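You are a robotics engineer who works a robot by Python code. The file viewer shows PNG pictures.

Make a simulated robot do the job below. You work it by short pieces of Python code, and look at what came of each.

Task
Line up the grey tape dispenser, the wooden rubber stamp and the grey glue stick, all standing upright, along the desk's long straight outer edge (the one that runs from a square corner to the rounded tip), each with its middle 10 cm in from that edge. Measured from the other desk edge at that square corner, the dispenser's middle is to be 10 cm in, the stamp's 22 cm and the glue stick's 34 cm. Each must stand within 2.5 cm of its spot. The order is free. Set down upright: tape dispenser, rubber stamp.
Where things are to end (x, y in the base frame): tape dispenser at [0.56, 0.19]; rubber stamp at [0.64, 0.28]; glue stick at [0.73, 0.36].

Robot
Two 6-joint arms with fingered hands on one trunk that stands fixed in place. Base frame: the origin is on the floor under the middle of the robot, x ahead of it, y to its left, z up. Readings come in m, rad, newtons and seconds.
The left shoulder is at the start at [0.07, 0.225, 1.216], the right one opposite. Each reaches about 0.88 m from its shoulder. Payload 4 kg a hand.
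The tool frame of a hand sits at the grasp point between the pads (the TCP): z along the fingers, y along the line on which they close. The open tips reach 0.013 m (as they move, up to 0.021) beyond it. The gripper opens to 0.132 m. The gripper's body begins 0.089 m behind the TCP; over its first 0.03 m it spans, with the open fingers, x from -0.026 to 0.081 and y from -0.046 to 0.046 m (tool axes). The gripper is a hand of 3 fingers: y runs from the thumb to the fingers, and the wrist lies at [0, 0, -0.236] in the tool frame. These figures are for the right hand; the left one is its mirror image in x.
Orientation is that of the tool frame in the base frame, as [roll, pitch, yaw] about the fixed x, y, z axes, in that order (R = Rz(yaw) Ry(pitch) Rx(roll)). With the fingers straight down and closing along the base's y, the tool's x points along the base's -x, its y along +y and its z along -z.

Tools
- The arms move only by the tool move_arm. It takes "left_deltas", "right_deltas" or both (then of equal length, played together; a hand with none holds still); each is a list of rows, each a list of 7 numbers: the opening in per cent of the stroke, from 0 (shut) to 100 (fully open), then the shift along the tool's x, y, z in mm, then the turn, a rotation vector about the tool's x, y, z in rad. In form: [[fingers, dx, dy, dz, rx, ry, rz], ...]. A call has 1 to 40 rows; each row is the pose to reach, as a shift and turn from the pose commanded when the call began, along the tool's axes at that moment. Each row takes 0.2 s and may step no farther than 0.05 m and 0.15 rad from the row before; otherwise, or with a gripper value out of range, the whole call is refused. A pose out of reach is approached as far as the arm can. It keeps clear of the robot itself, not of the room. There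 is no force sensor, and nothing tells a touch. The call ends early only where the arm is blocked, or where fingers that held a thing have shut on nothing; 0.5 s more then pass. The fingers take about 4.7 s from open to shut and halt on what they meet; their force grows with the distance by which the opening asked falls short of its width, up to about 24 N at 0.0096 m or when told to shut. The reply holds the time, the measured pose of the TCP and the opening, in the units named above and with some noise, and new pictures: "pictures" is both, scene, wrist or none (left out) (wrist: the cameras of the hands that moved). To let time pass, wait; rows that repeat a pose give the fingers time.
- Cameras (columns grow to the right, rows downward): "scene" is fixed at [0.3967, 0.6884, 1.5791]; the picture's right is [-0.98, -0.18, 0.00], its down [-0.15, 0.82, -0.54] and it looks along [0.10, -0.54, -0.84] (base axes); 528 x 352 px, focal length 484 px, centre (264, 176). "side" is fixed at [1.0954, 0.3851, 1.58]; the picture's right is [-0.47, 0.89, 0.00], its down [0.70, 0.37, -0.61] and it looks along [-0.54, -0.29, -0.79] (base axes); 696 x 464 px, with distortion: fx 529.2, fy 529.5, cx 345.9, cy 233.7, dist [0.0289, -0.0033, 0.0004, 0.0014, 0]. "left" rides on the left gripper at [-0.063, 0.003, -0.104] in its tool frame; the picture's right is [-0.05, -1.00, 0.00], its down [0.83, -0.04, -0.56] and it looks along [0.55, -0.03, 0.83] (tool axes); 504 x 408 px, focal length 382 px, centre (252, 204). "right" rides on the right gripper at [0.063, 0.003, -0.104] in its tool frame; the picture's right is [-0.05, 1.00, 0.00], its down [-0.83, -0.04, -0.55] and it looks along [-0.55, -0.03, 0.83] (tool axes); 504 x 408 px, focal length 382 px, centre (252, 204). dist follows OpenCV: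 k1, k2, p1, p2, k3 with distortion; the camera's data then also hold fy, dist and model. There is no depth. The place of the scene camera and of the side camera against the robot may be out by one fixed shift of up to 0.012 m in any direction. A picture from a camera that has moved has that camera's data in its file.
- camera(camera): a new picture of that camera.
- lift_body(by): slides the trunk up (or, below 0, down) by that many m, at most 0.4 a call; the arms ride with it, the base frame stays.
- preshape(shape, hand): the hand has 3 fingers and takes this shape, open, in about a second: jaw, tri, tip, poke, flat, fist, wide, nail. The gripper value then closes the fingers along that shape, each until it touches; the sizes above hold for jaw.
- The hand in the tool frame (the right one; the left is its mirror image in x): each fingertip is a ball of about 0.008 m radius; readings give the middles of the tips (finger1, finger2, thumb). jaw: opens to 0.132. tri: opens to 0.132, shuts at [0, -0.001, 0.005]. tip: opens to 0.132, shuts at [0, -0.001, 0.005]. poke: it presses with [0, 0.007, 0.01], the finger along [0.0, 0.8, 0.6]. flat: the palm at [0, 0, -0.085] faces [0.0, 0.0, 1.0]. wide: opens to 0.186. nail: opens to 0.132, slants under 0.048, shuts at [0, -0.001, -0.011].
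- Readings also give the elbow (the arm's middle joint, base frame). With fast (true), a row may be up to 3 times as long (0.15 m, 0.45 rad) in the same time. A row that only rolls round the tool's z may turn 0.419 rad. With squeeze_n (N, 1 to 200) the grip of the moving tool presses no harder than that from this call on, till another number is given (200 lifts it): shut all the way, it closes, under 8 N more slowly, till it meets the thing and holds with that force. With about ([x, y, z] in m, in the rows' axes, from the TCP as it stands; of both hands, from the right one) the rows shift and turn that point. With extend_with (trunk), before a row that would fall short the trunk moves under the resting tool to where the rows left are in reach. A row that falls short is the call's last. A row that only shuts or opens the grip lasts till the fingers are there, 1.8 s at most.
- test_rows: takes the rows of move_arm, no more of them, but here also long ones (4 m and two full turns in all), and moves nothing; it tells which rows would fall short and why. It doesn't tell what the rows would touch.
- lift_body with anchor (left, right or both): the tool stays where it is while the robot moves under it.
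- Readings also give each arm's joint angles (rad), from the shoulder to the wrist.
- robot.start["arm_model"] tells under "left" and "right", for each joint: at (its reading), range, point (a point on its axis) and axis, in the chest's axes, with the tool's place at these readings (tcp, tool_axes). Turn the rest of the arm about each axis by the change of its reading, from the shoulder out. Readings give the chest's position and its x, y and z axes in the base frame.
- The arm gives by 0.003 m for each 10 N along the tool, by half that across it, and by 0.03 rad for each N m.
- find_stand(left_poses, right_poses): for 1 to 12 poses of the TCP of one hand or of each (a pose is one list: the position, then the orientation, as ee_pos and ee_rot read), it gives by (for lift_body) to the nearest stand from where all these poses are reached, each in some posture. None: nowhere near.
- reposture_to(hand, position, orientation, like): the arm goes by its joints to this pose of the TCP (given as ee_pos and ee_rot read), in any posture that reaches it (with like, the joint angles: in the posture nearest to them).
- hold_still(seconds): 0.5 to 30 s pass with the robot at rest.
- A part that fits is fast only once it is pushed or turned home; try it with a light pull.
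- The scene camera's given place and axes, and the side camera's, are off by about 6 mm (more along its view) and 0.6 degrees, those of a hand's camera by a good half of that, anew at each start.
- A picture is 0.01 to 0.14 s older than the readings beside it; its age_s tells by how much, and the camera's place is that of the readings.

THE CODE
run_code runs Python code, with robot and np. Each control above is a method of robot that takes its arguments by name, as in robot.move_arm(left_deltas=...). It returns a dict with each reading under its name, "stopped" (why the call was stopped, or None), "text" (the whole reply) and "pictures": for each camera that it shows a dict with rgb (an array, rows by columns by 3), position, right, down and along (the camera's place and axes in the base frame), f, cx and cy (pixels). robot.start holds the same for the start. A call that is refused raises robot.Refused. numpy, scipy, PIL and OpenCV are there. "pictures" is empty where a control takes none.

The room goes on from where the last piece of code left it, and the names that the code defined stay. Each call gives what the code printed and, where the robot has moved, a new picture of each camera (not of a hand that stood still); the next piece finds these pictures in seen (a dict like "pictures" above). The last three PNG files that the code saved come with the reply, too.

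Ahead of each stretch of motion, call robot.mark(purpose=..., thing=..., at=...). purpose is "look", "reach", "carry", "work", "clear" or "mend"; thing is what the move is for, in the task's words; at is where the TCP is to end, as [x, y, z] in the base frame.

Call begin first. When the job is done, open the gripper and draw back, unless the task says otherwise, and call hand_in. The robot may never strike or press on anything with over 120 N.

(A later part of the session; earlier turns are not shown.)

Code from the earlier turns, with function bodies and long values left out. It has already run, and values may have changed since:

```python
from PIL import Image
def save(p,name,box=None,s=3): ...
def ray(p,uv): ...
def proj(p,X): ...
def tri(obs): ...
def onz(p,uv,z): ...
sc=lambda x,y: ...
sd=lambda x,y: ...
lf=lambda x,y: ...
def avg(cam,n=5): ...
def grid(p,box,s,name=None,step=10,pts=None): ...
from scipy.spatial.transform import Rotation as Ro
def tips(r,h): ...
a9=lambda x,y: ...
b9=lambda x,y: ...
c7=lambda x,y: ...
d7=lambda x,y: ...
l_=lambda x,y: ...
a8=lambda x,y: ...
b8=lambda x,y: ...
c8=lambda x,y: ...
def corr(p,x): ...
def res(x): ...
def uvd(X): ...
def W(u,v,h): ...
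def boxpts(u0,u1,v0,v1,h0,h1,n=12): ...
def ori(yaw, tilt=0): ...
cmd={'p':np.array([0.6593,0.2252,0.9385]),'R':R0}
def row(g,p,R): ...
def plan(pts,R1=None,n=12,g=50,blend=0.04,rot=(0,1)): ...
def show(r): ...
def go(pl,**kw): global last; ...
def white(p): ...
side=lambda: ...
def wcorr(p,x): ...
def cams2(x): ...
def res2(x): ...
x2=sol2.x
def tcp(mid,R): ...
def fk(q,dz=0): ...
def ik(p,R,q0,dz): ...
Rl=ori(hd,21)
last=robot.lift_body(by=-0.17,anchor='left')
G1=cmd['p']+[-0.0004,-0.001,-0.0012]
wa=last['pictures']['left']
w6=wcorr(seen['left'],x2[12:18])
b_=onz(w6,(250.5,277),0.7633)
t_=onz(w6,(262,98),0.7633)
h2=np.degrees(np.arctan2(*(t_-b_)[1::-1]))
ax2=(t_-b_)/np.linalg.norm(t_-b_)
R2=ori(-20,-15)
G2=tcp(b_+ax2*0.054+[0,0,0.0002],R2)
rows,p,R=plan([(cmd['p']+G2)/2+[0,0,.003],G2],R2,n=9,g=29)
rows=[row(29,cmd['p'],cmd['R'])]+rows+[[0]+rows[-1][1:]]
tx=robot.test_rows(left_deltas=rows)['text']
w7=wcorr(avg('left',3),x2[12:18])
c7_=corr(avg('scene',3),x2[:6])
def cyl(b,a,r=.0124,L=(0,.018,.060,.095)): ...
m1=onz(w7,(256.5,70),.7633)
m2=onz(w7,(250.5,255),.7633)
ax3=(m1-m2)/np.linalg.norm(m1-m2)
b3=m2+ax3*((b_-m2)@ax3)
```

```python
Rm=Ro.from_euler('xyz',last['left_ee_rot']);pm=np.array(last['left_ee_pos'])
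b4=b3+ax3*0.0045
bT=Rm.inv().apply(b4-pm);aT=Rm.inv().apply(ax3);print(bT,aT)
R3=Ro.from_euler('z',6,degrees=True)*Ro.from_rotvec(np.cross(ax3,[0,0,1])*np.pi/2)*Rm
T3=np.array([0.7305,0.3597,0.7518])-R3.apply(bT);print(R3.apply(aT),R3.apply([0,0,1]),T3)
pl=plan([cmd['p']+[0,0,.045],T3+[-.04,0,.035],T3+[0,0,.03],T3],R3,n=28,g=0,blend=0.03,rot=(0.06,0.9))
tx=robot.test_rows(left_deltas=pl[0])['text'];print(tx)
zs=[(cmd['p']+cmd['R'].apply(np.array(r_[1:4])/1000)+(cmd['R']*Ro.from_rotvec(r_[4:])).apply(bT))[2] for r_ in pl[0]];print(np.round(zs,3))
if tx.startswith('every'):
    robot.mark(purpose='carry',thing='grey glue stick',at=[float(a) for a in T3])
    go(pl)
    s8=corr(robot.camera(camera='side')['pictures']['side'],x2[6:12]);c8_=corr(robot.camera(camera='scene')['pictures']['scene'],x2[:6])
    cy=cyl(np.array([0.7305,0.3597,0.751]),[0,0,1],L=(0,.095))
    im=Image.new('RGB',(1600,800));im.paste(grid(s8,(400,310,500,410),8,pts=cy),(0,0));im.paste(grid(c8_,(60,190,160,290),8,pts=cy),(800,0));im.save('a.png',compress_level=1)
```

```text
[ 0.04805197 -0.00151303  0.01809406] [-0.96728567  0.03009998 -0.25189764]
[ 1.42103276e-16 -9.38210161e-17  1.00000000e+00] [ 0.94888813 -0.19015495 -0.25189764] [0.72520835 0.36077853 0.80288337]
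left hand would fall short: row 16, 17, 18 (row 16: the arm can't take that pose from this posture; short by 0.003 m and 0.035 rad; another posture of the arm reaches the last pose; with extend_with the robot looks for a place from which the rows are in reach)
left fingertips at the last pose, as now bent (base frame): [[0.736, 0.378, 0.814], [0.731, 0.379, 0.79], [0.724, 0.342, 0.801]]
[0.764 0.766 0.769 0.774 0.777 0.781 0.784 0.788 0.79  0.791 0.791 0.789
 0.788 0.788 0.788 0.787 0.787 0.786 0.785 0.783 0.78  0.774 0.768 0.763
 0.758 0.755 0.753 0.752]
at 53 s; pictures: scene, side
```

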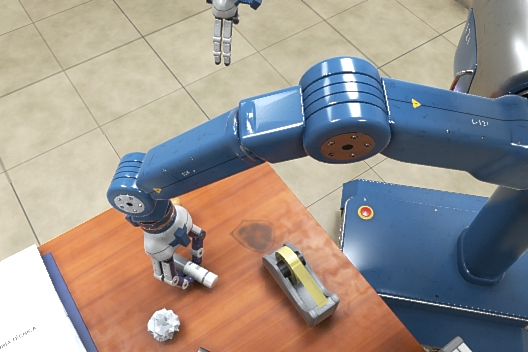

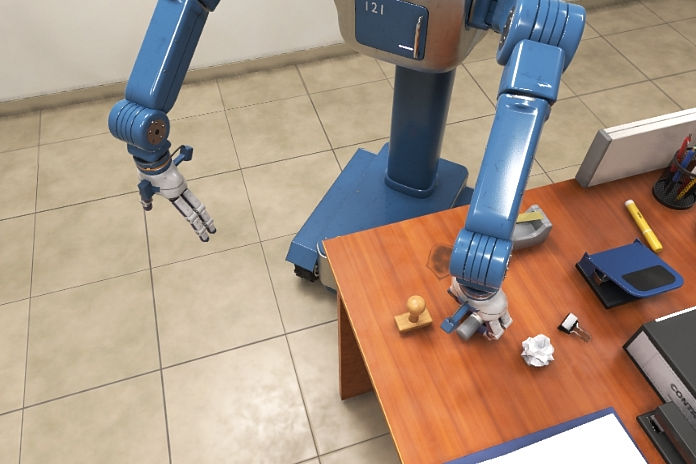

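```python
DATA=[([2.1,0,0,1.169,0,-.913,1.571],[.6599,.2254,.9385],0),([1.977,.429,0,1.089,-.213,-.592,1.574],[.6825,.4473,.8811],0),
([1.77,.339,0,1.101,-.096,-.637,.525],[.6052,.3881,.7659],0),([2.18,.284,0,1.002,.093,-.846,.85],[.74,.3364,.8669],-.169),
([1.836,.225,0,.658,.213,-.874,.815],[.7749,.3235,.7694],-.169),([2.473,.721,0,1.789,-.723,-.365,1.307],[.5736,.3809,.7697],-.169),([2.073,.26,0,1.117,-.288,-1.155,1.152],[.5938,.3725,.7687],-.169)]
for q,p,dz in DATA:print((np.array(p)-fk(q,dz)[0]).round(3))
print(last['chest position'],last['left_elbow'],fk(last['left_joint angles'],-.169)[2][3])
OFF=np.mean([np.array(p)-fk(q,dz)[0] for q,p,dz in DATA[3:]],0)
def jpath(rows,every=3,q=None):
    q=np.array(last['left_joint angles']) if q is None else q
    for i,r_ in enumerate(rows):
        p=cmd['p']+cmd['R'].apply(np.array(r_[1:4])/1000);R=cmd['R']*Ro.from_rotvec(r_[4:])
        q,e=ik(p-OFF,R,q,-.169);pp=fk(q,-.169)[2]
        if i%every==0 or i==len(rows)-1:print(i+1,q.round(2),round(e,3),'elbow',pp[3].round(2),'wrist',(pp[5]+OFF).round(2))
for dy in (6,14,22,-8):
    R3=Ro.from_euler('z',dy,degrees=True)*Ro.from_rotvec(np.cross(ax3,[0,0,1])*np.pi/2)*Rm
    T3=np.array([0.7305,0.3597,0.7518])-R3.apply(bT)
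    pl=plan([cmd['p']+[0,0,.045],T3+[-.04,0,.035],T3+[0,0,.03],T3],R3,n=28,g=0,blend=0.03,rot=(0.06,0.9))
    print(dy,robot.test_rows(left_deltas=pl[0])['text'].split('\n')[0]);jpath(pl[0])
```

```text
[ 0.019  0.    -0.012]
[ 0.018  0.    -0.011]
[ 0.014 -0.001 -0.011]
[ 0.017 -0.    -0.015]
[ 0.015  0.001 -0.015]
[ 0.015 -0.001 -0.01 ]
[ 0.015 -0.001 -0.01 ]
[0.02, -0.0006, 1.0453] [0.3588, 0.3096, 1.1665] [0.35804896 0.30813273 1.16966959]
6 left hand would fall short: row 16, 17, 18 (row 16: the arm can't take that pose from this posture; short by 0.003 m and 0.035 rad; another posture of the arm reaches the last pose; with extend_with the robot looks for a place from which the rows are in reach)
1 [ 2.05  0.26  0.    1.07 -0.28 -1.21  1.14] 0.0 elbow [0.36 0.31 1.16] wrist [0.65 0.35 1.  ]
4 [ 2.07  0.26  0.    1.08 -0.28 -1.22  1.14] 0.0 elbow [0.36 0.31 1.17] wrist [0.65 0.35 1.01]
7 [ 2.24  0.32  0.    1.3  -0.31 -1.    1.16] 0.0 elbow [0.33 0.33 1.21] wrist [0.61 0.36 1.03]
10 [ 2.39  0.41  0.    1.5  -0.34 -0.72  1.18] 0.0 elbow [0.29 0.36 1.24] wrist [0.57 0.38 1.05]
13 [ 2.46  0.52  0.    1.64 -0.35 -0.38  1.15] 0.0 elbow [0.27 0.38 1.24] wrist [0.54 0.39 1.04]
16 [ 2.45  0.61  0.    1.73  1.01 -0.05 -0.27] 0.0 elbow [0.26 0.41 1.23] wrist [0.51 0.4  1.  ]
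19 [ 2.35  0.64  0.    1.74  2.29 -0.4  -1.56] 0.0 elbow [0.28 0.42 1.21] wrist [0.5  0.4  0.95]
22 [ 2.17  0.6   0.    1.67  2.33 -0.77 -1.55] 0.0 elbow [0.31 0.41 1.17] wrist [0.5  0.41 0.89]
25 [ 2.09  0.57  0.    1.63  2.34 -0.85 -1.53] 0.0 elbow [0.32 0.4  1.15] wrist [0.5  0.41 0.87]
28 [ 2.07  0.57  0.    1.62  2.35 -0.87 -1.53] 0.0 elbow [0.32 0.4  1.15] wrist [0.5  0.41 0.86]
14 left hand would fall short: row 16 (row 16: the arm can't take that pose from this posture; short by 0.008 m and 0.07 rad; another posture of the arm reaches the last pose; with extend_with the robot looks for a place from which the rows are in reach)
1 [ 2.05  0.26  0.    1.07 -0.28 -1.21  1.14] 0.0 elbow [0.36 0.31 1.16] wrist [0.65 0.35 1.  ]
4 [ 2.07  0.26  0.    1.08 -0.28 -1.22  1.14] 0.0 elbow [0.36 0.31 1.17] wrist [0.65 0.35 1.01]
7 [ 2.25  0.32  0.    1.31 -0.32 -0.99  1.19] 0.0 elbow [0.33 0.33 1.21] wrist [0.61 0.36 1.03]
10 [ 2.4   0.4   0.    1.51 -0.38 -0.7   1.25] 0.0 elbow [0.29 0.35 1.24] wrist [0.57 0.37 1.05]
13 [ 2.47  0.49  0.    1.67 -0.5  -0.34  1.37] 0.0 elbow [0.27 0.38 1.25] wrist [0.54 0.38 1.04]
16 [2.46 0.56 0.   1.78 0.18 0.07 0.67] 0.0 elbow [0.27 0.4  1.24] wrist [0.51 0.38 1.  ]
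19 [ 2.35  0.57  0.    1.8  -0.46  0.46  1.33] 0.0 elbow [0.28 0.4  1.22] wrist [0.5  0.38 0.95]
22 [ 2.17  0.52  0.    1.74 -0.52  0.83  1.46] 0.0 elbow [0.32 0.39 1.18] wrist [0.5  0.37 0.89]
25 [ 2.1   0.5   0.    1.7  -0.52  0.9   1.49] 0.0 elbow [0.33 0.38 1.16] wrist [0.5  0.37 0.87]
28 [ 2.08  0.49  0.    1.69 -0.52  0.92  1.5 ] 0.0 elbow [0.33 0.38 1.16] wrist [0.5  0.37 0.86]
22 left hand would fall short: row 16, 17, 18, 19, 20, 21, 22, 23, 24, 25, 26, 27, 28 (row 16: the arm can't take that pose from this posture; short by 0.012 m and 0.105 rad; another posture of the arm reaches the last pose; with extend_with the robot looks for a place from which the rows are in reach)
1 [ 2.05  0.26  0.    1.07 -0.28 -1.21  1.14] 0.0 elbow [0.36 0.31 1.16] wrist [0.65 0.35 1.  ]
4 [ 2.07  0.26  0.    1.08 -0.28 -1.22  1.14] 0.0 elbow [0.36 0.31 1.17] wrist [0.65 0.35 1.01]
7 [ 2.25  0.32  0.    1.31 -0.33 -0.99  1.21] 0.0 elbow [0.33 0.33 1.21] wrist [0.61 0.36 1.03]
10 [ 2.4   0.39  0.    1.53 -0.42 -0.69  1.33] 0.0 elbow [0.29 0.35 1.25] wrist [0.57 0.36 1.05]
13 [ 2.47  0.45  0.    1.69 -0.66 -0.32  1.6 ] 0.0 elbow [0.27 0.37 1.25] wrist [0.53 0.36 1.04]
16 [ 2.46  0.5   0.    1.81 -2.67 -0.16  3.64] 0.0 elbow [0.27 0.38 1.25] wrist [0.51 0.36 1.  ]
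19 [ 2.34  0.48  0.    1.84 -3.31 -0.54  4.34] 0.0 elbow [0.3  0.37 1.22] wrist [0.5  0.35 0.95]
22 [ 2.17  0.42  0.    1.78 -3.39 -0.89  4.53] 0.0 elbow [0.33 0.36 1.19] wrist [0.5  0.34 0.89]
25 [ 2.09  0.4   0.    1.74 -3.39 -0.96  4.57] 0.0 elbow [0.34 0.35 1.17] wrist [0.5  0.34 0.87]
28 [ 2.07  0.39  0.    1.73 -3.39 -0.97  4.57] 0.0 elbow [0.35 0.35 1.16] wrist [0.5  0.34 0.86]
-8 every row is in reach
1 [ 2.05  0.26  0.    1.07 -0.28 -1.21  1.14] 0.0 elbow [0.36 0.31 1.16] wrist [0.65 0.35 1.  ]
4 [ 2.07  0.26  0.    1.08 -0.28 -1.22  1.14] 0.0 elbow [0.36 0.31 1.17] wrist [0.65 0.35 1.01]
7 [ 2.24  0.33  0.    1.29 -0.29 -1.01  1.12] 0.0 elbow [0.33 0.33 1.21] wrist [0.61 0.37 1.03]
10 [ 2.38  0.43  0.    1.46 -0.28 -0.76  1.05] 0.0 elbow [0.29 0.36 1.24] wrist [0.58 0.39 1.05]
13 [ 2.44  0.55  0.    1.57 -0.14 -0.47  0.84] 0.0 elbow [0.27 0.39 1.24] wrist [0.55 0.41 1.04]
16 [ 2.42  0.66  0.    1.62  0.58 -0.27  0.04] 0.0 elbow [0.26 0.42 1.22] wrist [0.52 0.43 1.  ]
19 [ 2.31  0.7   0.    1.59  1.51 -0.45 -0.94] 0.0 elbow [0.27 0.43 1.19] wrist [0.52 0.45 0.95]
22 [ 2.12  0.67  0.    1.49  1.8  -0.79 -1.18] 0.0 elbow [0.3  0.42 1.15] wrist [0.52 0.46 0.89]
25 [ 2.03  0.64  0.    1.45  1.85 -0.87 -1.2 ] 0.0 elbow [0.31 0.42 1.13] wrist [0.52 0.46 0.87]
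28 [ 2.01  0.64  0.    1.44  1.86 -0.88 -1.21] 0.0 elbow [0.32 0.42 1.13] wrist [0.52 0.46 0.86]
at 53 s; pictures: scene, side
```

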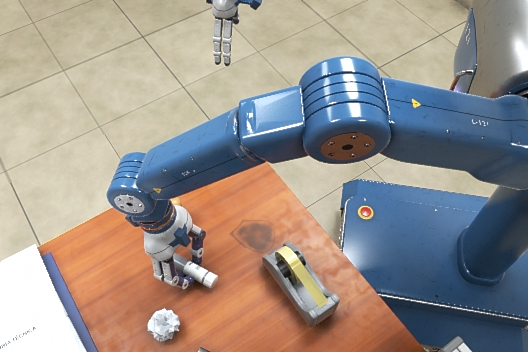

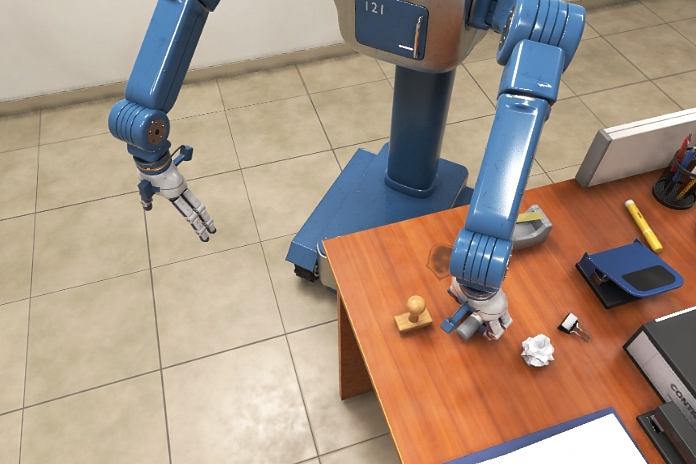

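```python
def bulge(pl,deg,pw=1.6):
    rows,p,R=pl;tot=np.linalg.norm(rows[-1][4:]);out=[]
    for r_ in rows:
        f=min(1,np.linalg.norm(r_[4:])/tot)
        Rr=Ro.from_euler('z',deg*np.sin(np.pi*f**pw),degrees=True)*cmd['R']*Ro.from_rotvec(r_[4:])
        out.append(list(r_[:4])+list((cmd['R'].inv()*Rr).as_rotvec()))
    return out,p,R
R3=Ro.from_euler('z',-3,degrees=True)*Ro.from_rotvec(np.cross(ax3,[0,0,1])*np.pi/2)*Rm
T3=np.array([0.7305,0.3597,0.7520])-R3.apply(bT)
pl=bulge(plan([cmd['p']+[0,0,.045],T3+[-.04,0,.035],T3+[0,0,.03],T3],R3,n=30,g=0,blend=0.03,rot=(0.06,0.9)),-9)
tx=robot.test_rows(left_deltas=pl[0])['text'];print(tx);jpath(pl[0],2)
if tx.startswith('every'):
    robot.mark(purpose='carry',thing='grey glue stick',at=[float(a) for a in T3])
    go(pl)
    s8=corr(robot.camera(camera='side')['pictures']['side'],x2[6:12]);c8_=corr(robot.camera(camera='scene')['pictures']['scene'],x2[:6])
    cy=cyl(np.array([0.7305,0.3597,0.751]),[0,0,1],L=(0,.095))
    im=Image.new('RGB',(1600,800));im.paste(grid(s8,(400,310,500,410),8,pts=cy),(0,0));im.paste(grid(c8_,(60,190,160,290),8,pts=cy),(800,0));im.save('a.png',compress_level=1)
```

```text
every row is in reach
left fingertips at the last pose, as now bent (base frame): [[0.738, 0.377, 0.814], [0.734, 0.378, 0.79], [0.722, 0.343, 0.801]]
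1 [ 2.05  0.26  0.    1.07 -0.28 -1.21  1.14] 0.0 elbow [0.36 0.31 1.16] wrist [0.65 0.35 1.  ]
3 [ 2.06  0.26  0.    1.07 -0.28 -1.21  1.14] 0.0 elbow [0.36 0.31 1.17] wrist [0.65 0.35 1.  ]
5 [ 2.1   0.27  0.    1.11 -0.28 -1.19  1.14] 0.0 elbow [0.35 0.31 1.18] wrist [0.65 0.35 1.01]
7 [ 2.21  0.31  0.    1.26 -0.29 -1.04  1.13] 0.0 elbow [0.33 0.33 1.21] wrist [0.62 0.36 1.03]
9 [ 2.32  0.37  0.    1.39 -0.3  -0.89  1.09] 0.0 elbow [0.31 0.34 1.23] wrist [0.59 0.37 1.04]
11 [ 2.39  0.44  0.    1.48 -0.28 -0.73  1.01] 0.0 elbow [0.29 0.36 1.24] wrist [0.57 0.39 1.05]
13 [ 2.42  0.52  0.    1.53 -0.19 -0.57  0.84] 0.0 elbow [0.28 0.39 1.24] wrist [0.55 0.41 1.04]
15 [ 2.43  0.6   0.    1.56  0.05 -0.43  0.53] 0.0 elbow [0.27 0.41 1.23] wrist [0.54 0.42 1.03]
17 [ 2.41  0.66  0.    1.57  0.51 -0.36  0.02] 0.0 elbow [0.26 0.42 1.21] wrist [0.53 0.44 1.01]
19 [ 2.35  0.7   0.    1.57  1.09 -0.4  -0.57] 0.0 elbow [0.27 0.43 1.2 ] wrist [0.52 0.45 0.98]
21 [ 2.27  0.7   0.    1.57  1.56 -0.52 -1.  ] 0.0 elbow [0.28 0.43 1.18] wrist [0.52 0.45 0.94]
23 [ 2.17  0.67  0.    1.56  1.87 -0.71 -1.25] 0.0 elbow [0.3  0.43 1.16] wrist [0.51 0.45 0.9 ]
25 [ 2.09  0.64  0.    1.54  2.01 -0.82 -1.33] 0.0 elbow [0.31 0.42 1.15] wrist [0.51 0.44 0.88]
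27 [ 2.06  0.63  0.    1.52  2.02 -0.84 -1.33] 0.0 elbow [0.31 0.41 1.14] wrist [0.51 0.44 0.87]
29 [ 2.04  0.62  0.    1.51  2.02 -0.85 -1.33] 0.0 elbow [0.32 0.41 1.14] wrist [0.51 0.44 0.86]
30 [ 2.04  0.62  0.    1.51  2.03 -0.85 -1.33] 0.0 elbow [0.32 0.41 1.14] wrist [0.51 0.44 0.86]
t 59.9 stopped None pos [0.7243, 0.3613, 0.8036] cmd [0.7254 0.3616 0.8031] gap 0.0182
 rot err [ 0.003 -0.011 -0.002] tips [[-0.0126, 0.0202, 0.0049], [0.0119, 0.0188, 0.0062], [0.0002, -0.0186, 0.0055]] q [2.03, 0.621, 0.0, 1.515, 2.044, -0.894, -1.36]
at 60 s; pictures: scene, left, side, a.png
```

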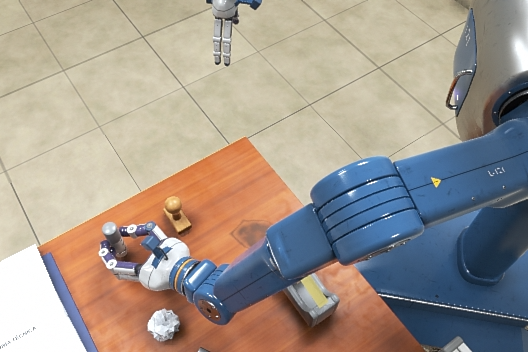

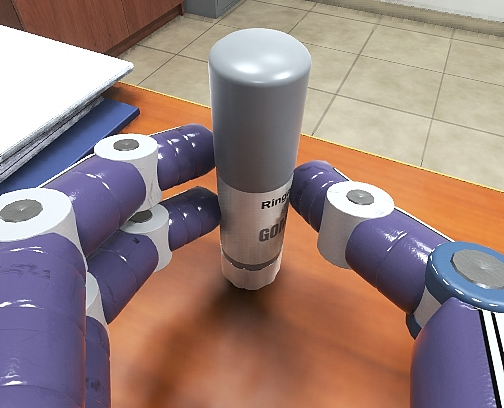

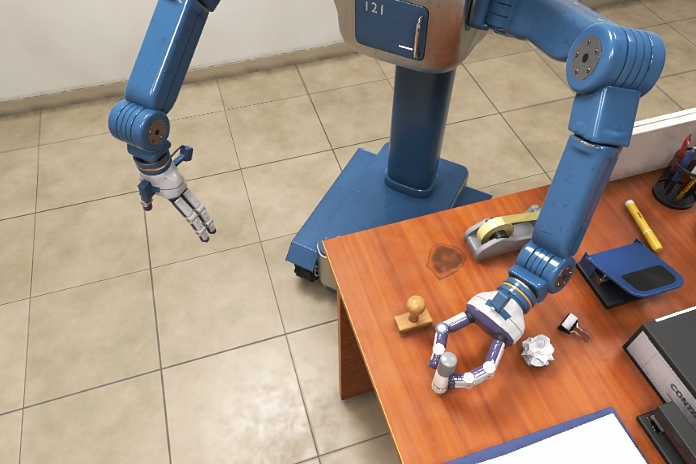

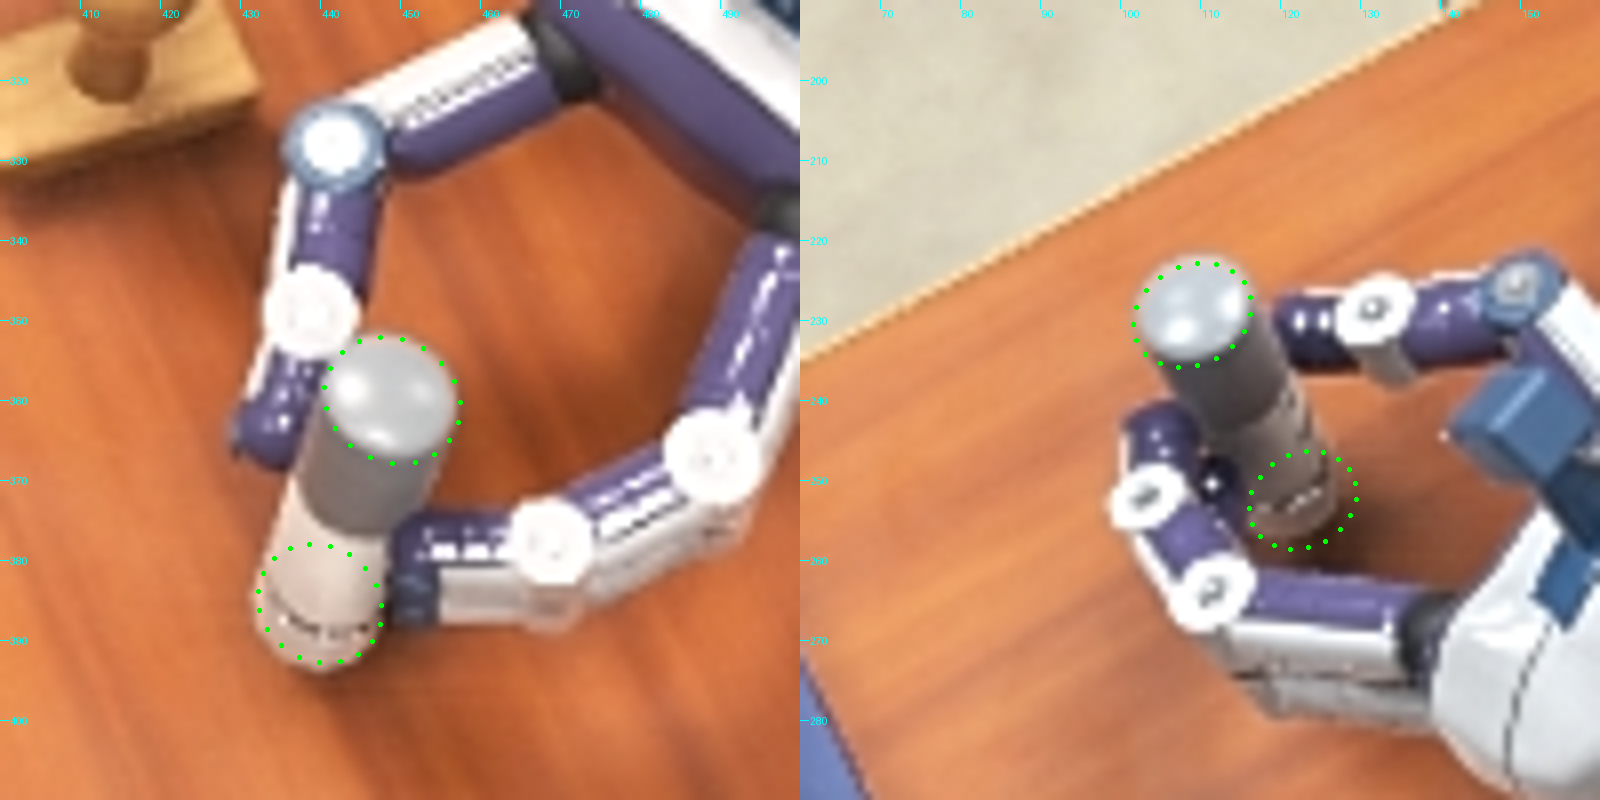

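```python
T4=cmd['p']+[0,0,-0.0018]
robot.mark(purpose='clear',thing='grey glue stick',at=[float(a) for a in T4])
go(([row(0,T4+[0,0,.0005],R3),row(0,T4,R3),row(38,T4,R3)],T4,R3));
```

```text
t 61.4 stopped None pos [0.7248, 0.3612, 0.8024] cmd [0.7254 0.3616 0.8013] gap 0.0509
 rot err [ 0.003 -0.012 -0.003] tips [[-0.0117, 0.0324, 0.0046], [0.0118, 0.0326, 0.0054], [-0.0013, -0.0347, 0.0035]] q [2.026, 0.62, 0.0, 1.513, 2.046, -0.895, -1.36]
at 61 s; pictures: scene, left, side
```

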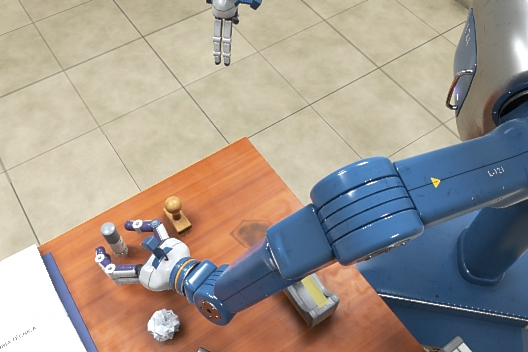

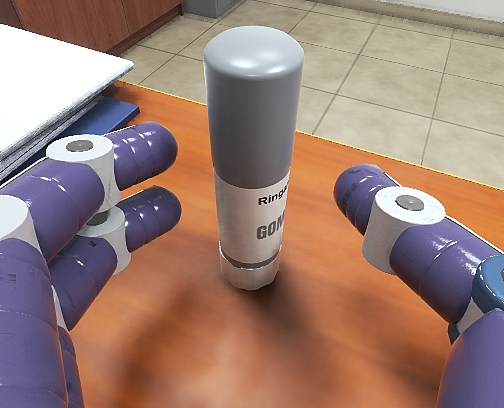

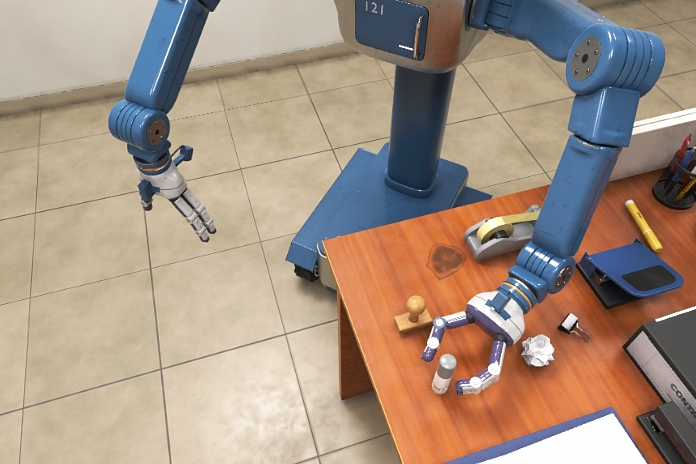

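```python
DC=np.array([0.3984,0.3641,0.751]);Rd=ori(-45.2,0)
zt=R3.apply([0,0,1]);back=cmd['p']-zt*0.04+[0,0,.055]
hovD=np.array([DC[0],DC[1],0.86])
pl=plan([back,[0.52,0.37,0.875],hovD],Rd,n=26,g=lambda t:38 if t<0.33 else 68,blend=0.04,rot=(0.12,0.97))
print(robot.test_rows(left_deltas=pl[0]+[row(68,[DC[0],DC[1],.78],Rd),row(68,[.56,.19,.80],Rd)])['text']);jpath(pl[0],2)
print(np.linalg.norm(np.diff(np.array(pl[0])[:,4:],axis=0),axis=1).max())
```

```text
every row is in reach
left fingertips at the last pose, as now bent (base frame): [[0.591, 0.204, 0.793], [0.574, 0.221, 0.793], [0.534, 0.165, 0.793]]
1 [ 2.04  0.62  0.    1.51  2.02 -0.86 -1.33] 0.0 elbow [0.32 0.41 1.14] wrist [0.51 0.44 0.86]
3 [ 2.09  0.65  0.    1.55  2.   -0.83 -1.35] 0.0 elbow [0.31 0.42 1.15] wrist [0.5  0.44 0.87]
5 [ 2.17  0.71  0.    1.61  1.96 -0.78 -1.37] 0.0 elbow [0.29 0.44 1.16] wrist [0.49 0.45 0.89]
7 [ 2.34  0.82  0.    1.69  1.8  -0.57 -1.34] 0.0 elbow [0.25 0.46 1.18] wrist [0.48 0.45 0.93]
9 [ 2.55  0.94  0.    1.78  1.41 -0.25 -1.09] 0.0 elbow [0.2  0.49 1.19] wrist [0.47 0.46 0.98]
11 [ 2.74  1.06  0.    1.87 -0.57 -0.17  0.77] 0.0 elbow [0.16 0.51 1.18] wrist [0.45 0.45 1.02]
13 [ 2.9   1.15  0.    1.94 -1.11 -0.48  1.23] 0.0 elbow [0.13 0.52 1.17] wrist [0.44 0.44 1.05]
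15 [ 3.01  1.17  0.    1.99 -1.19 -0.74  1.29] 0.0 elbow [0.12 0.52 1.17] wrist [0.43 0.43 1.07]
17 [ 3.05  1.13  0.    2.04 -1.18 -0.91  1.3 ] 0.0 elbow [0.11 0.52 1.18] wrist [0.42 0.41 1.09]
19 [ 3.05  1.06  0.    2.08 -1.14 -1.01  1.3 ] 0.0 elbow [0.12 0.51 1.2 ] wrist [0.42 0.39 1.1 ]
21 [ 3.03  0.99  0.    2.12 -1.1  -1.08  1.29] 0.0 elbow [0.12 0.49 1.22] wrist [0.41 0.38 1.1 ]
23 [ 3.02  0.93  0.    2.14 -1.08 -1.12  1.29] 0.0 elbow [0.12 0.48 1.23] wrist [0.41 0.37 1.1 ]
25 [ 3.06  1.    0.    2.18 -1.13 -1.18  1.33] 0.0 elbow [0.12 0.5  1.22] wrist [0.4  0.36 1.1 ]
26 [ 3.06  1.01  0.    2.18 -1.14 -1.19  1.34] 0.0 elbow [0.11 0.5  1.21] wrist [0.4  0.36 1.1 ]
0.0926425281654491
at 61 s; pictures: scene, side
```

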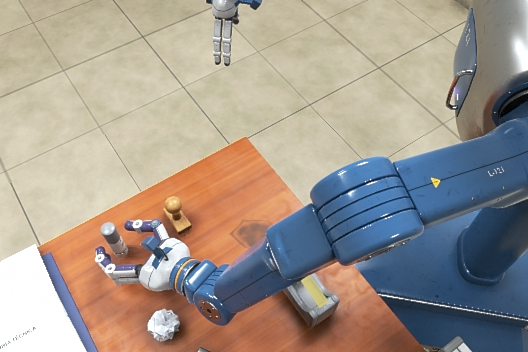

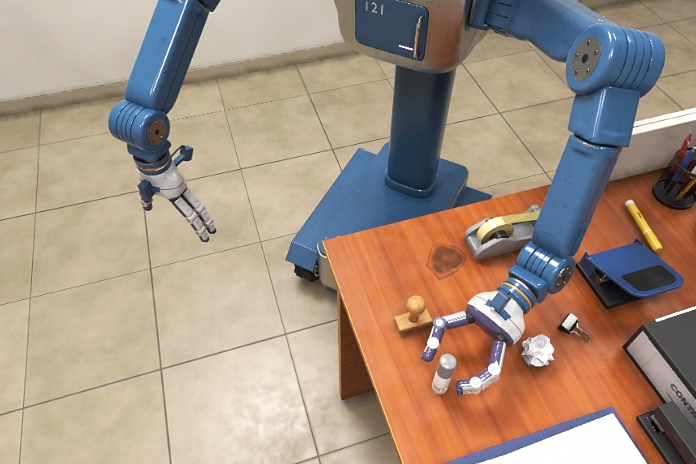

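```python
UP=0.11
for bl in (0,-10,-16):
    pl=bulge(plan([hovD-[0,0,UP]],Rd,n=24,g=68,rot=(0,0.8)),bl,0.7)
    print(bl,robot.test_rows(left_deltas=pl[0]+[row(68,[DC[0],DC[1],.78-UP],Rd),row(68,[.56,.19,.80-UP],Rd)])['text'].split('\n')[0]);jpath(pl[0],2)
    print(np.linalg.norm(np.diff(np.array(pl[0])[:,4:],axis=0),axis=1).max())
```

```text
0 every row is in reach
1 [ 2.04  0.63  0.    1.52  2.02 -0.85 -1.33] 0.0 elbow [0.32 0.41 1.14] wrist [0.51 0.44 0.86]
3 [ 2.1   0.66  0.    1.56  1.96 -0.76 -1.34] 0.0 elbow [0.31 0.42 1.15] wrist [0.5  0.44 0.87]
5 [ 2.2   0.72  0.    1.64  1.85 -0.6  -1.34] 0.0 elbow [0.28 0.44 1.16] wrist [0.49 0.44 0.9 ]
7 [ 2.32  0.79  0.    1.72  1.65 -0.37 -1.27] 0.0 elbow [0.26 0.46 1.18] wrist [0.48 0.44 0.92]
9 [ 2.44  0.85  0.    1.8   0.95 -0.15 -0.67] 0.0 elbow [0.23 0.47 1.19] wrist [0.47 0.44 0.95]
11 [ 2.53  0.86  0.    1.86 -0.61 -0.22  0.84] 0.0 elbow [0.22 0.47 1.2 ] wrist [0.46 0.42 0.97]
13 [ 2.57  0.83  0.    1.9  -0.89 -0.42  1.1 ] 0.0 elbow [0.21 0.46 1.21] wrist [0.46 0.41 0.99]
15 [ 2.57  0.75  0.    1.94 -0.93 -0.57  1.15] 0.0 elbow [0.22 0.45 1.23] wrist [0.46 0.39 1.  ]
17 [ 2.55  0.66  0.    1.97 -0.91 -0.69  1.16] 0.0 elbow [0.24 0.42 1.24] wrist [0.46 0.36 1.  ]
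19 [ 2.62  0.78  0.    2.07 -1.12 -0.75  1.3 ] 0.0 elbow [0.21 0.45 1.23] wrist [0.44 0.36 0.99]
21 [ 2.68  0.92  0.    2.15 -1.28 -0.84  1.41] 0.0 elbow [0.18 0.48 1.21] wrist [0.41 0.36 0.99]
23 [ 2.72  1.02  0.    2.19 -1.38 -0.92  1.45] 0.0 elbow [0.17 0.5  1.19] wrist [0.4  0.36 0.99]
24 [ 2.73  1.04  0.    2.19 -1.39 -0.93  1.46] 0.0 elbow [0.16 0.5  1.18] wrist [0.4  0.36 0.99]
0.10659882288539628
-10 every row is in reach
1 [ 2.04  0.63  0.    1.5   1.99 -0.85 -1.31] 0.0 elbow [0.32 0.41 1.14] wrist [0.51 0.44 0.86]
3 [ 2.08  0.67  0.    1.51  1.82 -0.78 -1.24] 0.0 elbow [0.31 0.43 1.14] wrist [0.51 0.46 0.87]
5 [ 2.16  0.73  0.    1.54  1.55 -0.66 -1.12] 0.0 elbow [0.29 0.44 1.15] wrist [0.5  0.47 0.9 ]
7 [ 2.27  0.79  0.    1.6   1.19 -0.5  -0.91] 0.0 elbow [0.26 0.46 1.17] wrist [0.49 0.47 0.92]
9 [ 2.39  0.84  0.    1.69  0.6  -0.35 -0.44] 0.0 elbow [0.24 0.47 1.18] wrist [0.48 0.46 0.95]
11 [ 2.5   0.86  0.    1.78 -0.24 -0.33  0.34] 0.0 elbow [0.22 0.47 1.2 ] wrist [0.47 0.44 0.97]
13 [ 2.56  0.83  0.    1.87 -0.74 -0.45  0.85] 0.0 elbow [0.22 0.46 1.21] wrist [0.47 0.42 0.99]
15 [ 2.57  0.75  0.    1.93 -0.9  -0.58  1.07] 0.0 elbow [0.22 0.45 1.23] wrist [0.46 0.39 1.  ]
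17 [ 2.55  0.66  0.    1.97 -0.91 -0.69  1.16] 0.0 elbow [0.24 0.42 1.24] wrist [0.46 0.36 1.  ]
19 [ 2.62  0.78  0.    2.07 -1.12 -0.75  1.3 ] 0.0 elbow [0.21 0.45 1.23] wrist [0.44 0.36 0.99]
21 [ 2.68  0.92  0.    2.15 -1.28 -0.84  1.41] 0.0 elbow [0.18 0.48 1.21] wrist [0.41 0.36 0.99]
23 [ 2.72  1.02  0.    2.19 -1.38 -0.92  1.45] 0.0 elbow [0.17 0.5  1.19] wrist [0.4  0.36 0.99]
24 [ 2.73  1.04  0.    2.19 -1.39 -0.93  1.46] 0.0 elbow [0.16 0.5  1.18] wrist [0.4  0.36 0.99]
0.10381908949215574
-16 every row is in reach
1 [ 2.04  0.63  0.    1.5   1.97 -0.85 -1.3 ] 0.0 elbow [0.32 0.42 1.14] wrist [0.51 0.45 0.86]
3 [ 2.07  0.68  0.    1.47  1.73 -0.8  -1.18] 0.0 elbow [0.31 0.43 1.14] wrist [0.51 0.47 0.87]
5 [ 2.13  0.73  0.    1.47  1.41 -0.72 -1.01] 0.0 elbow [0.29 0.44 1.15] wrist [0.51 0.48 0.9 ]
7 [ 2.23  0.78  0.    1.51  1.03 -0.61 -0.8 ] 0.0 elbow [0.27 0.45 1.16] wrist [0.51 0.49 0.92]
9 [ 2.36  0.82  0.    1.61  0.55 -0.48 -0.45] 0.0 elbow [0.25 0.46 1.18] wrist [0.5  0.47 0.95]
11 [ 2.47  0.85  0.    1.73 -0.11 -0.41  0.14] 0.0 elbow [0.23 0.47 1.19] wrist [0.48 0.45 0.97]
13 [ 2.55  0.83  0.    1.85 -0.66 -0.47  0.71] 0.0 elbow [0.22 0.46 1.21] wrist [0.47 0.42 0.99]
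15 [ 2.57  0.75  0.    1.93 -0.88 -0.58  1.02] 0.0 elbow [0.22 0.45 1.23] wrist [0.47 0.39 1.  ]
17 [ 2.55  0.66  0.    1.97 -0.91 -0.69  1.16] 0.0 elbow [0.24 0.42 1.24] wrist [0.46 0.36 1.  ]
19 [ 2.62  0.78  0.    2.07 -1.12 -0.75  1.3 ] 0.0 elbow [0.21 0.45 1.23] wrist [0.44 0.36 0.99]
21 [ 2.68  0.92  0.    2.15 -1.28 -0.84  1.41] 0.0 elbow [0.18 0.48 1.21] wrist [0.41 0.36 0.99]
23 [ 2.72  1.02  0.    2.19 -1.38 -0.92  1.45] 0.0 elbow [0.17 0.5  1.19] wrist [0.4  0.36 0.99]
24 [ 2.73  1.04  0.    2.19 -1.39 -0.93  1.46] 0.0 elbow [0.16 0.5  1.18] wrist [0.4  0.36 0.99]
0.10502819482016262
at 61 s; pictures: scene, side
```

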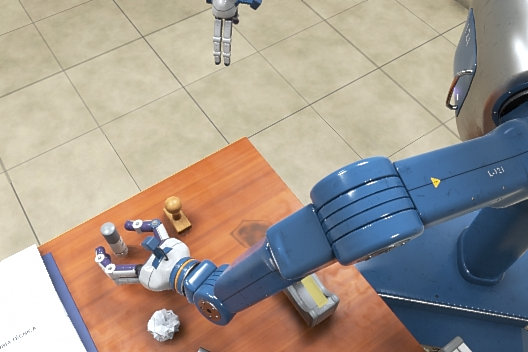

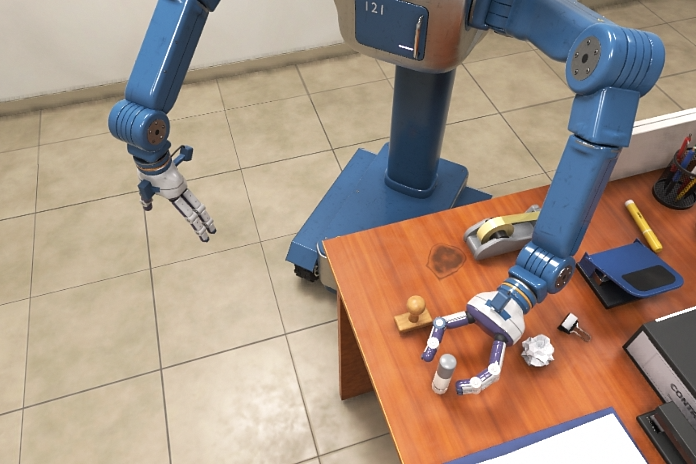

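```python
robot.mark(purpose='clear',thing='grey glue stick',at=[float(a) for a in cmd['p']+[0,0,UP]])
pb=np.array(last['left_ee_pos'])
last=robot.lift_body(by=UP);cmd['p']=cmd['p']+[0.0021,0,UP];show(last)
hovD=np.array([DC[0],DC[1],0.85])
pl=bulge(plan([hovD],Rd,n=22,g=66,rot=(0,0.8)),-10,0.7)
tx=robot.test_rows(left_deltas=pl[0])['text'];print(tx)
if tx.startswith('every') and last['stopped'] is None:
    robot.mark(purpose='reach',thing='grey tape dispenser',at=[float(DC[0]),float(DC[1]),0.78])
    go(pl)
```

```text
t 63.3 stopped None pos [0.7247, 0.3614, 0.912] cmd [0.7275 0.3616 0.9113] gap 0.0504
 rot err [ 0.002 -0.011 -0.003] tips [[-0.0122, 0.0328, 0.0056], [0.0118, 0.0326, 0.0054], [-0.0013, -0.0347, 0.0035]] q [2.035, 0.628, 0.0, 1.525, 2.042, -0.894, -1.367]
every row is in reach
left fingertips at the last pose, as now bent (base frame): [[0.428, 0.378, 0.841], [0.411, 0.395, 0.842], [0.371, 0.339, 0.842]]
t 68.1 stopped None pos [0.396, 0.3638, 0.8469] cmd [0.3984 0.3641 0.85  ] gap 0.0849
 rot err [ 0.004 -0.001 -0.002] tips [[-0.0119, 0.0515, 0.0064], [0.0121, 0.0505, 0.0049], [-0.0002, -0.0527, 0.0043]] q [2.691, 1.068, 0.0, 2.21, -1.478, -0.906, 1.511]
at 68 s; pictures: scene, right, left, side
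```

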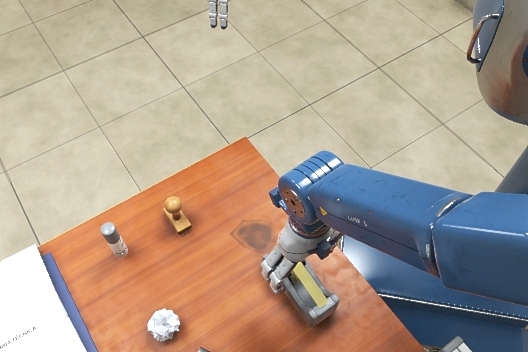

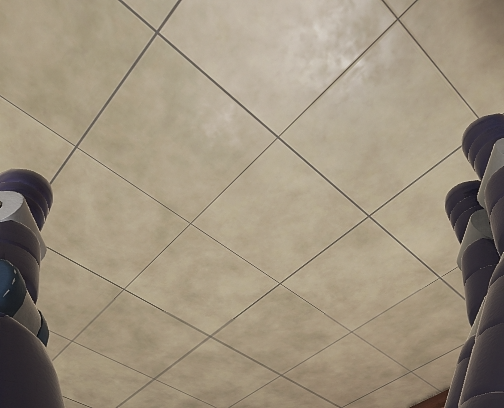

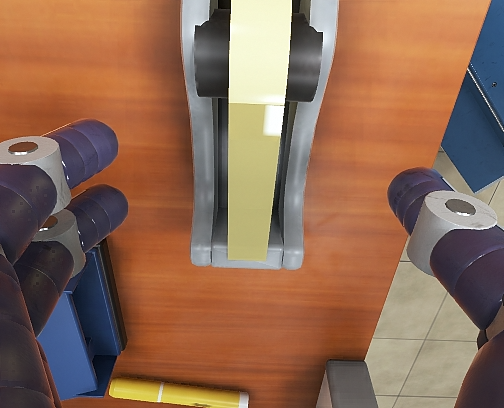

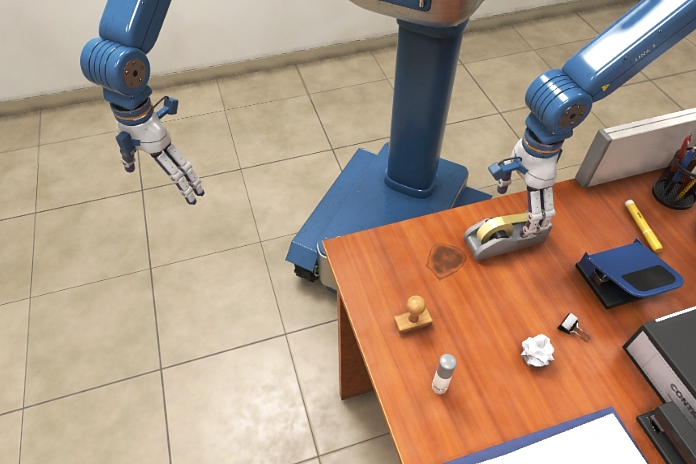

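```python
cmd['p']=cmd['p']+[-0.0025,0,-0.001]  # bookkeeping after the trunk move
w9=wcorr(seen['left'],x2[12:18])
e1_,e2_=onz(w9,(191,263),.802),onz(w9,(303,267),.802);f1_,f2_=onz(w9,(181,30),.800),onz(w9,(337,38),.800)
e_=(e1_+e2_)/2;f_=(f1_+f2_)/2;dV=(e_-f_);dV[2]=0;dV/=np.linalg.norm(dV)
cen=e_-dV*0.0715
print(e_,f_,np.linalg.norm(e1_-e2_),np.linalg.norm(f1_-f2_),np.degrees(np.arctan2(dV[1],dV[0])),cen)
if np.linalg.norm((cen-DC)[:2])<0.006:
    Gd=tcp(np.r_[(cen-dV*0.002)[:2],0.7725],Rd)
    robot.mark(purpose='reach',thing='grey tape dispenser',at=[float(a) for a in Gd])
    rows,p,R=plan([Gd],Rd,n=7,g=lambda t:66-8*t*t)
    go((rows+[[0]+rows[-1][1:]],p,R),squeeze_n=22)
```

```text
[0.34525 0.41445 0.802  ] [0.42425 0.3358  0.8    ] 0.05840770497117654 0.05706356105256663 135.12720259995274 [0.39592025 0.36400423 0.802     ]
t 72.0 stopped None pos [0.3987, 0.3621, 0.7747] cmd [0.3977 0.3629 0.7772] gap 0.0526
 rot err [ 0.005  0.    -0.002] tips [[-0.012, 0.035, 0.0047], [0.0116, 0.0335, 0.0047], [0.0007, -0.0347, 0.0033]] q [2.365, 0.852, 0.0, 2.122, -1.539, -0.559, 1.628]
at 72 s; pictures: scene, left, side
```

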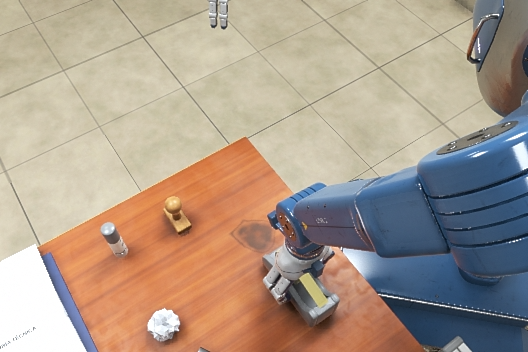

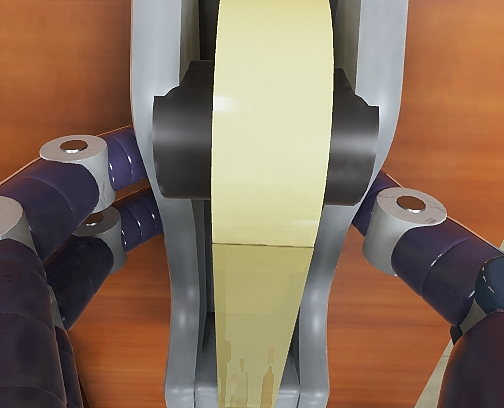

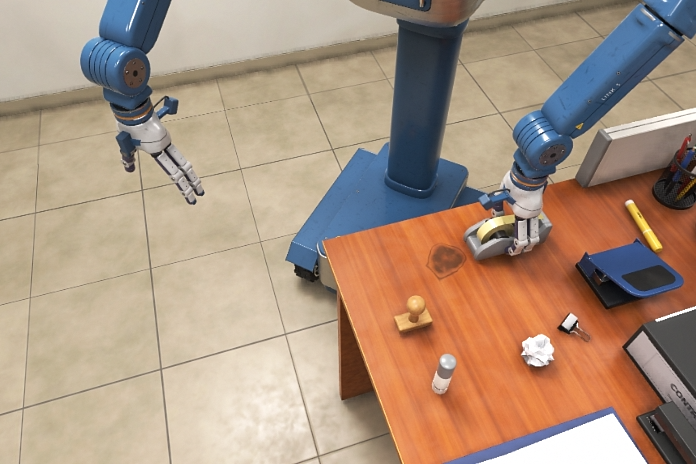

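```python
Td=np.array([0.5628,0.1892,Gd[2]+0.0003])
pl=plan([Gd+[0,0,.025],Td+[0,0,.025],Td],Rd,n=17,g=0,blend=0.03)
tx=robot.test_rows(left_deltas=pl[0])['text'];print(tx)
if tx.startswith('every'):
    robot.mark(purpose='carry',thing='grey tape dispenser',at=[float(a) for a in Td])
    go(pl)
```

```text
every row is in reach
left fingertips at the last pose, as now bent (base frame): [[0.597, 0.205, 0.772], [0.579, 0.221, 0.772], [0.539, 0.164, 0.772]]
t 76.0 stopped None pos [0.5654, 0.1892, 0.7762] cmd [0.5628 0.1892 0.7775] gap 0.0521
 rot err [ 0.007 -0.005 -0.002] tips [[-0.0123, 0.0339, 0.0049], [0.0116, 0.0335, 0.0047], [0.0007, -0.0347, 0.0033]] q [2.089, -0.108, 0.0, 1.588, 0.096, -0.475, 0.791]
at 76 s; pictures: scene, left, side
```

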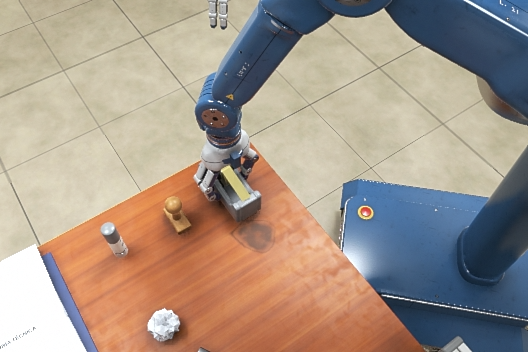

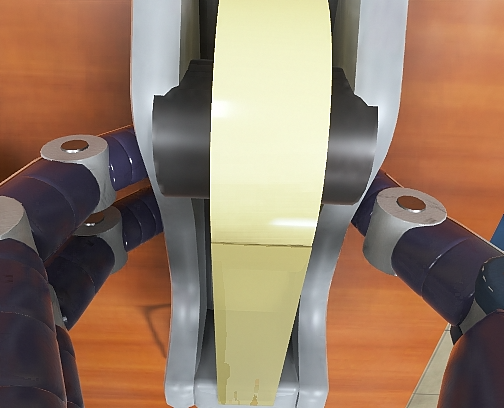

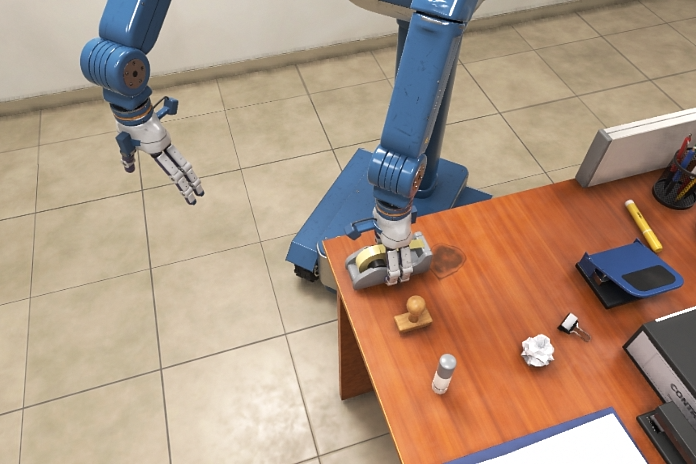

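```python
Te=cmd['p']+[0,0,-0.0017]
endp=np.array([0.53,0.16,0.95])
robot.mark(purpose='clear',thing='grey tape dispenser',at=[float(a) for a in endp])
go(([row(0,Te,Rd),row(60,Te,Rd)],Te,Rd))
if last['left_finger_gap']>0.07:
    go(plan([Te+[0,0,.11],endp],Rd,n=11,g=lambda t:60 if t<.5 else 85,blend=0.03))
sF=corr(avg('side',3),x2[6:12]);cF=corr(avg('scene',3),x2[:6])
B=boxpts(.071,.129,.0275,.1725,0,0)+boxpts(.2055,.2345,.07,.13,0,0,6)+cyl(W(.34,.1,0),[0,0,1],L=(0,))
grid(sF,(310,200,610,420),4,'a.png',step=20,pts=B);grid(cF,(80,125,330,352),4,'b.png',step=20,pts=B);
```

```text
t 77.4 stopped None pos [0.5644, 0.1897, 0.7734] cmd [0.5628 0.1892 0.7758] gap 0.0787
 rot err [ 0.008 -0.007  0.   ] tips [[-0.0125, 0.0486, 0.0055], [0.0123, 0.0481, 0.0066], [-0.0004, -0.0484, 0.004]] q [2.084, -0.105, 0.0, 1.583, 0.093, -0.473, 0.792]
t 80.6 stopped None pos [0.5291, 0.1594, 0.9492] cmd [0.53 0.16 0.95] gap 0.1116
 rot err [ 0.007 -0.008  0.   ] tips [[-0.0122, 0.0644, 0.0051], [0.012, 0.0639, 0.0059], [0.0004, -0.0653, 0.004]] q [2.576, -0.244, 0.0, 1.813, 0.291, -0.745, 0.705]
at 81 s; pictures: scene, left, side, a.png, b.png
```

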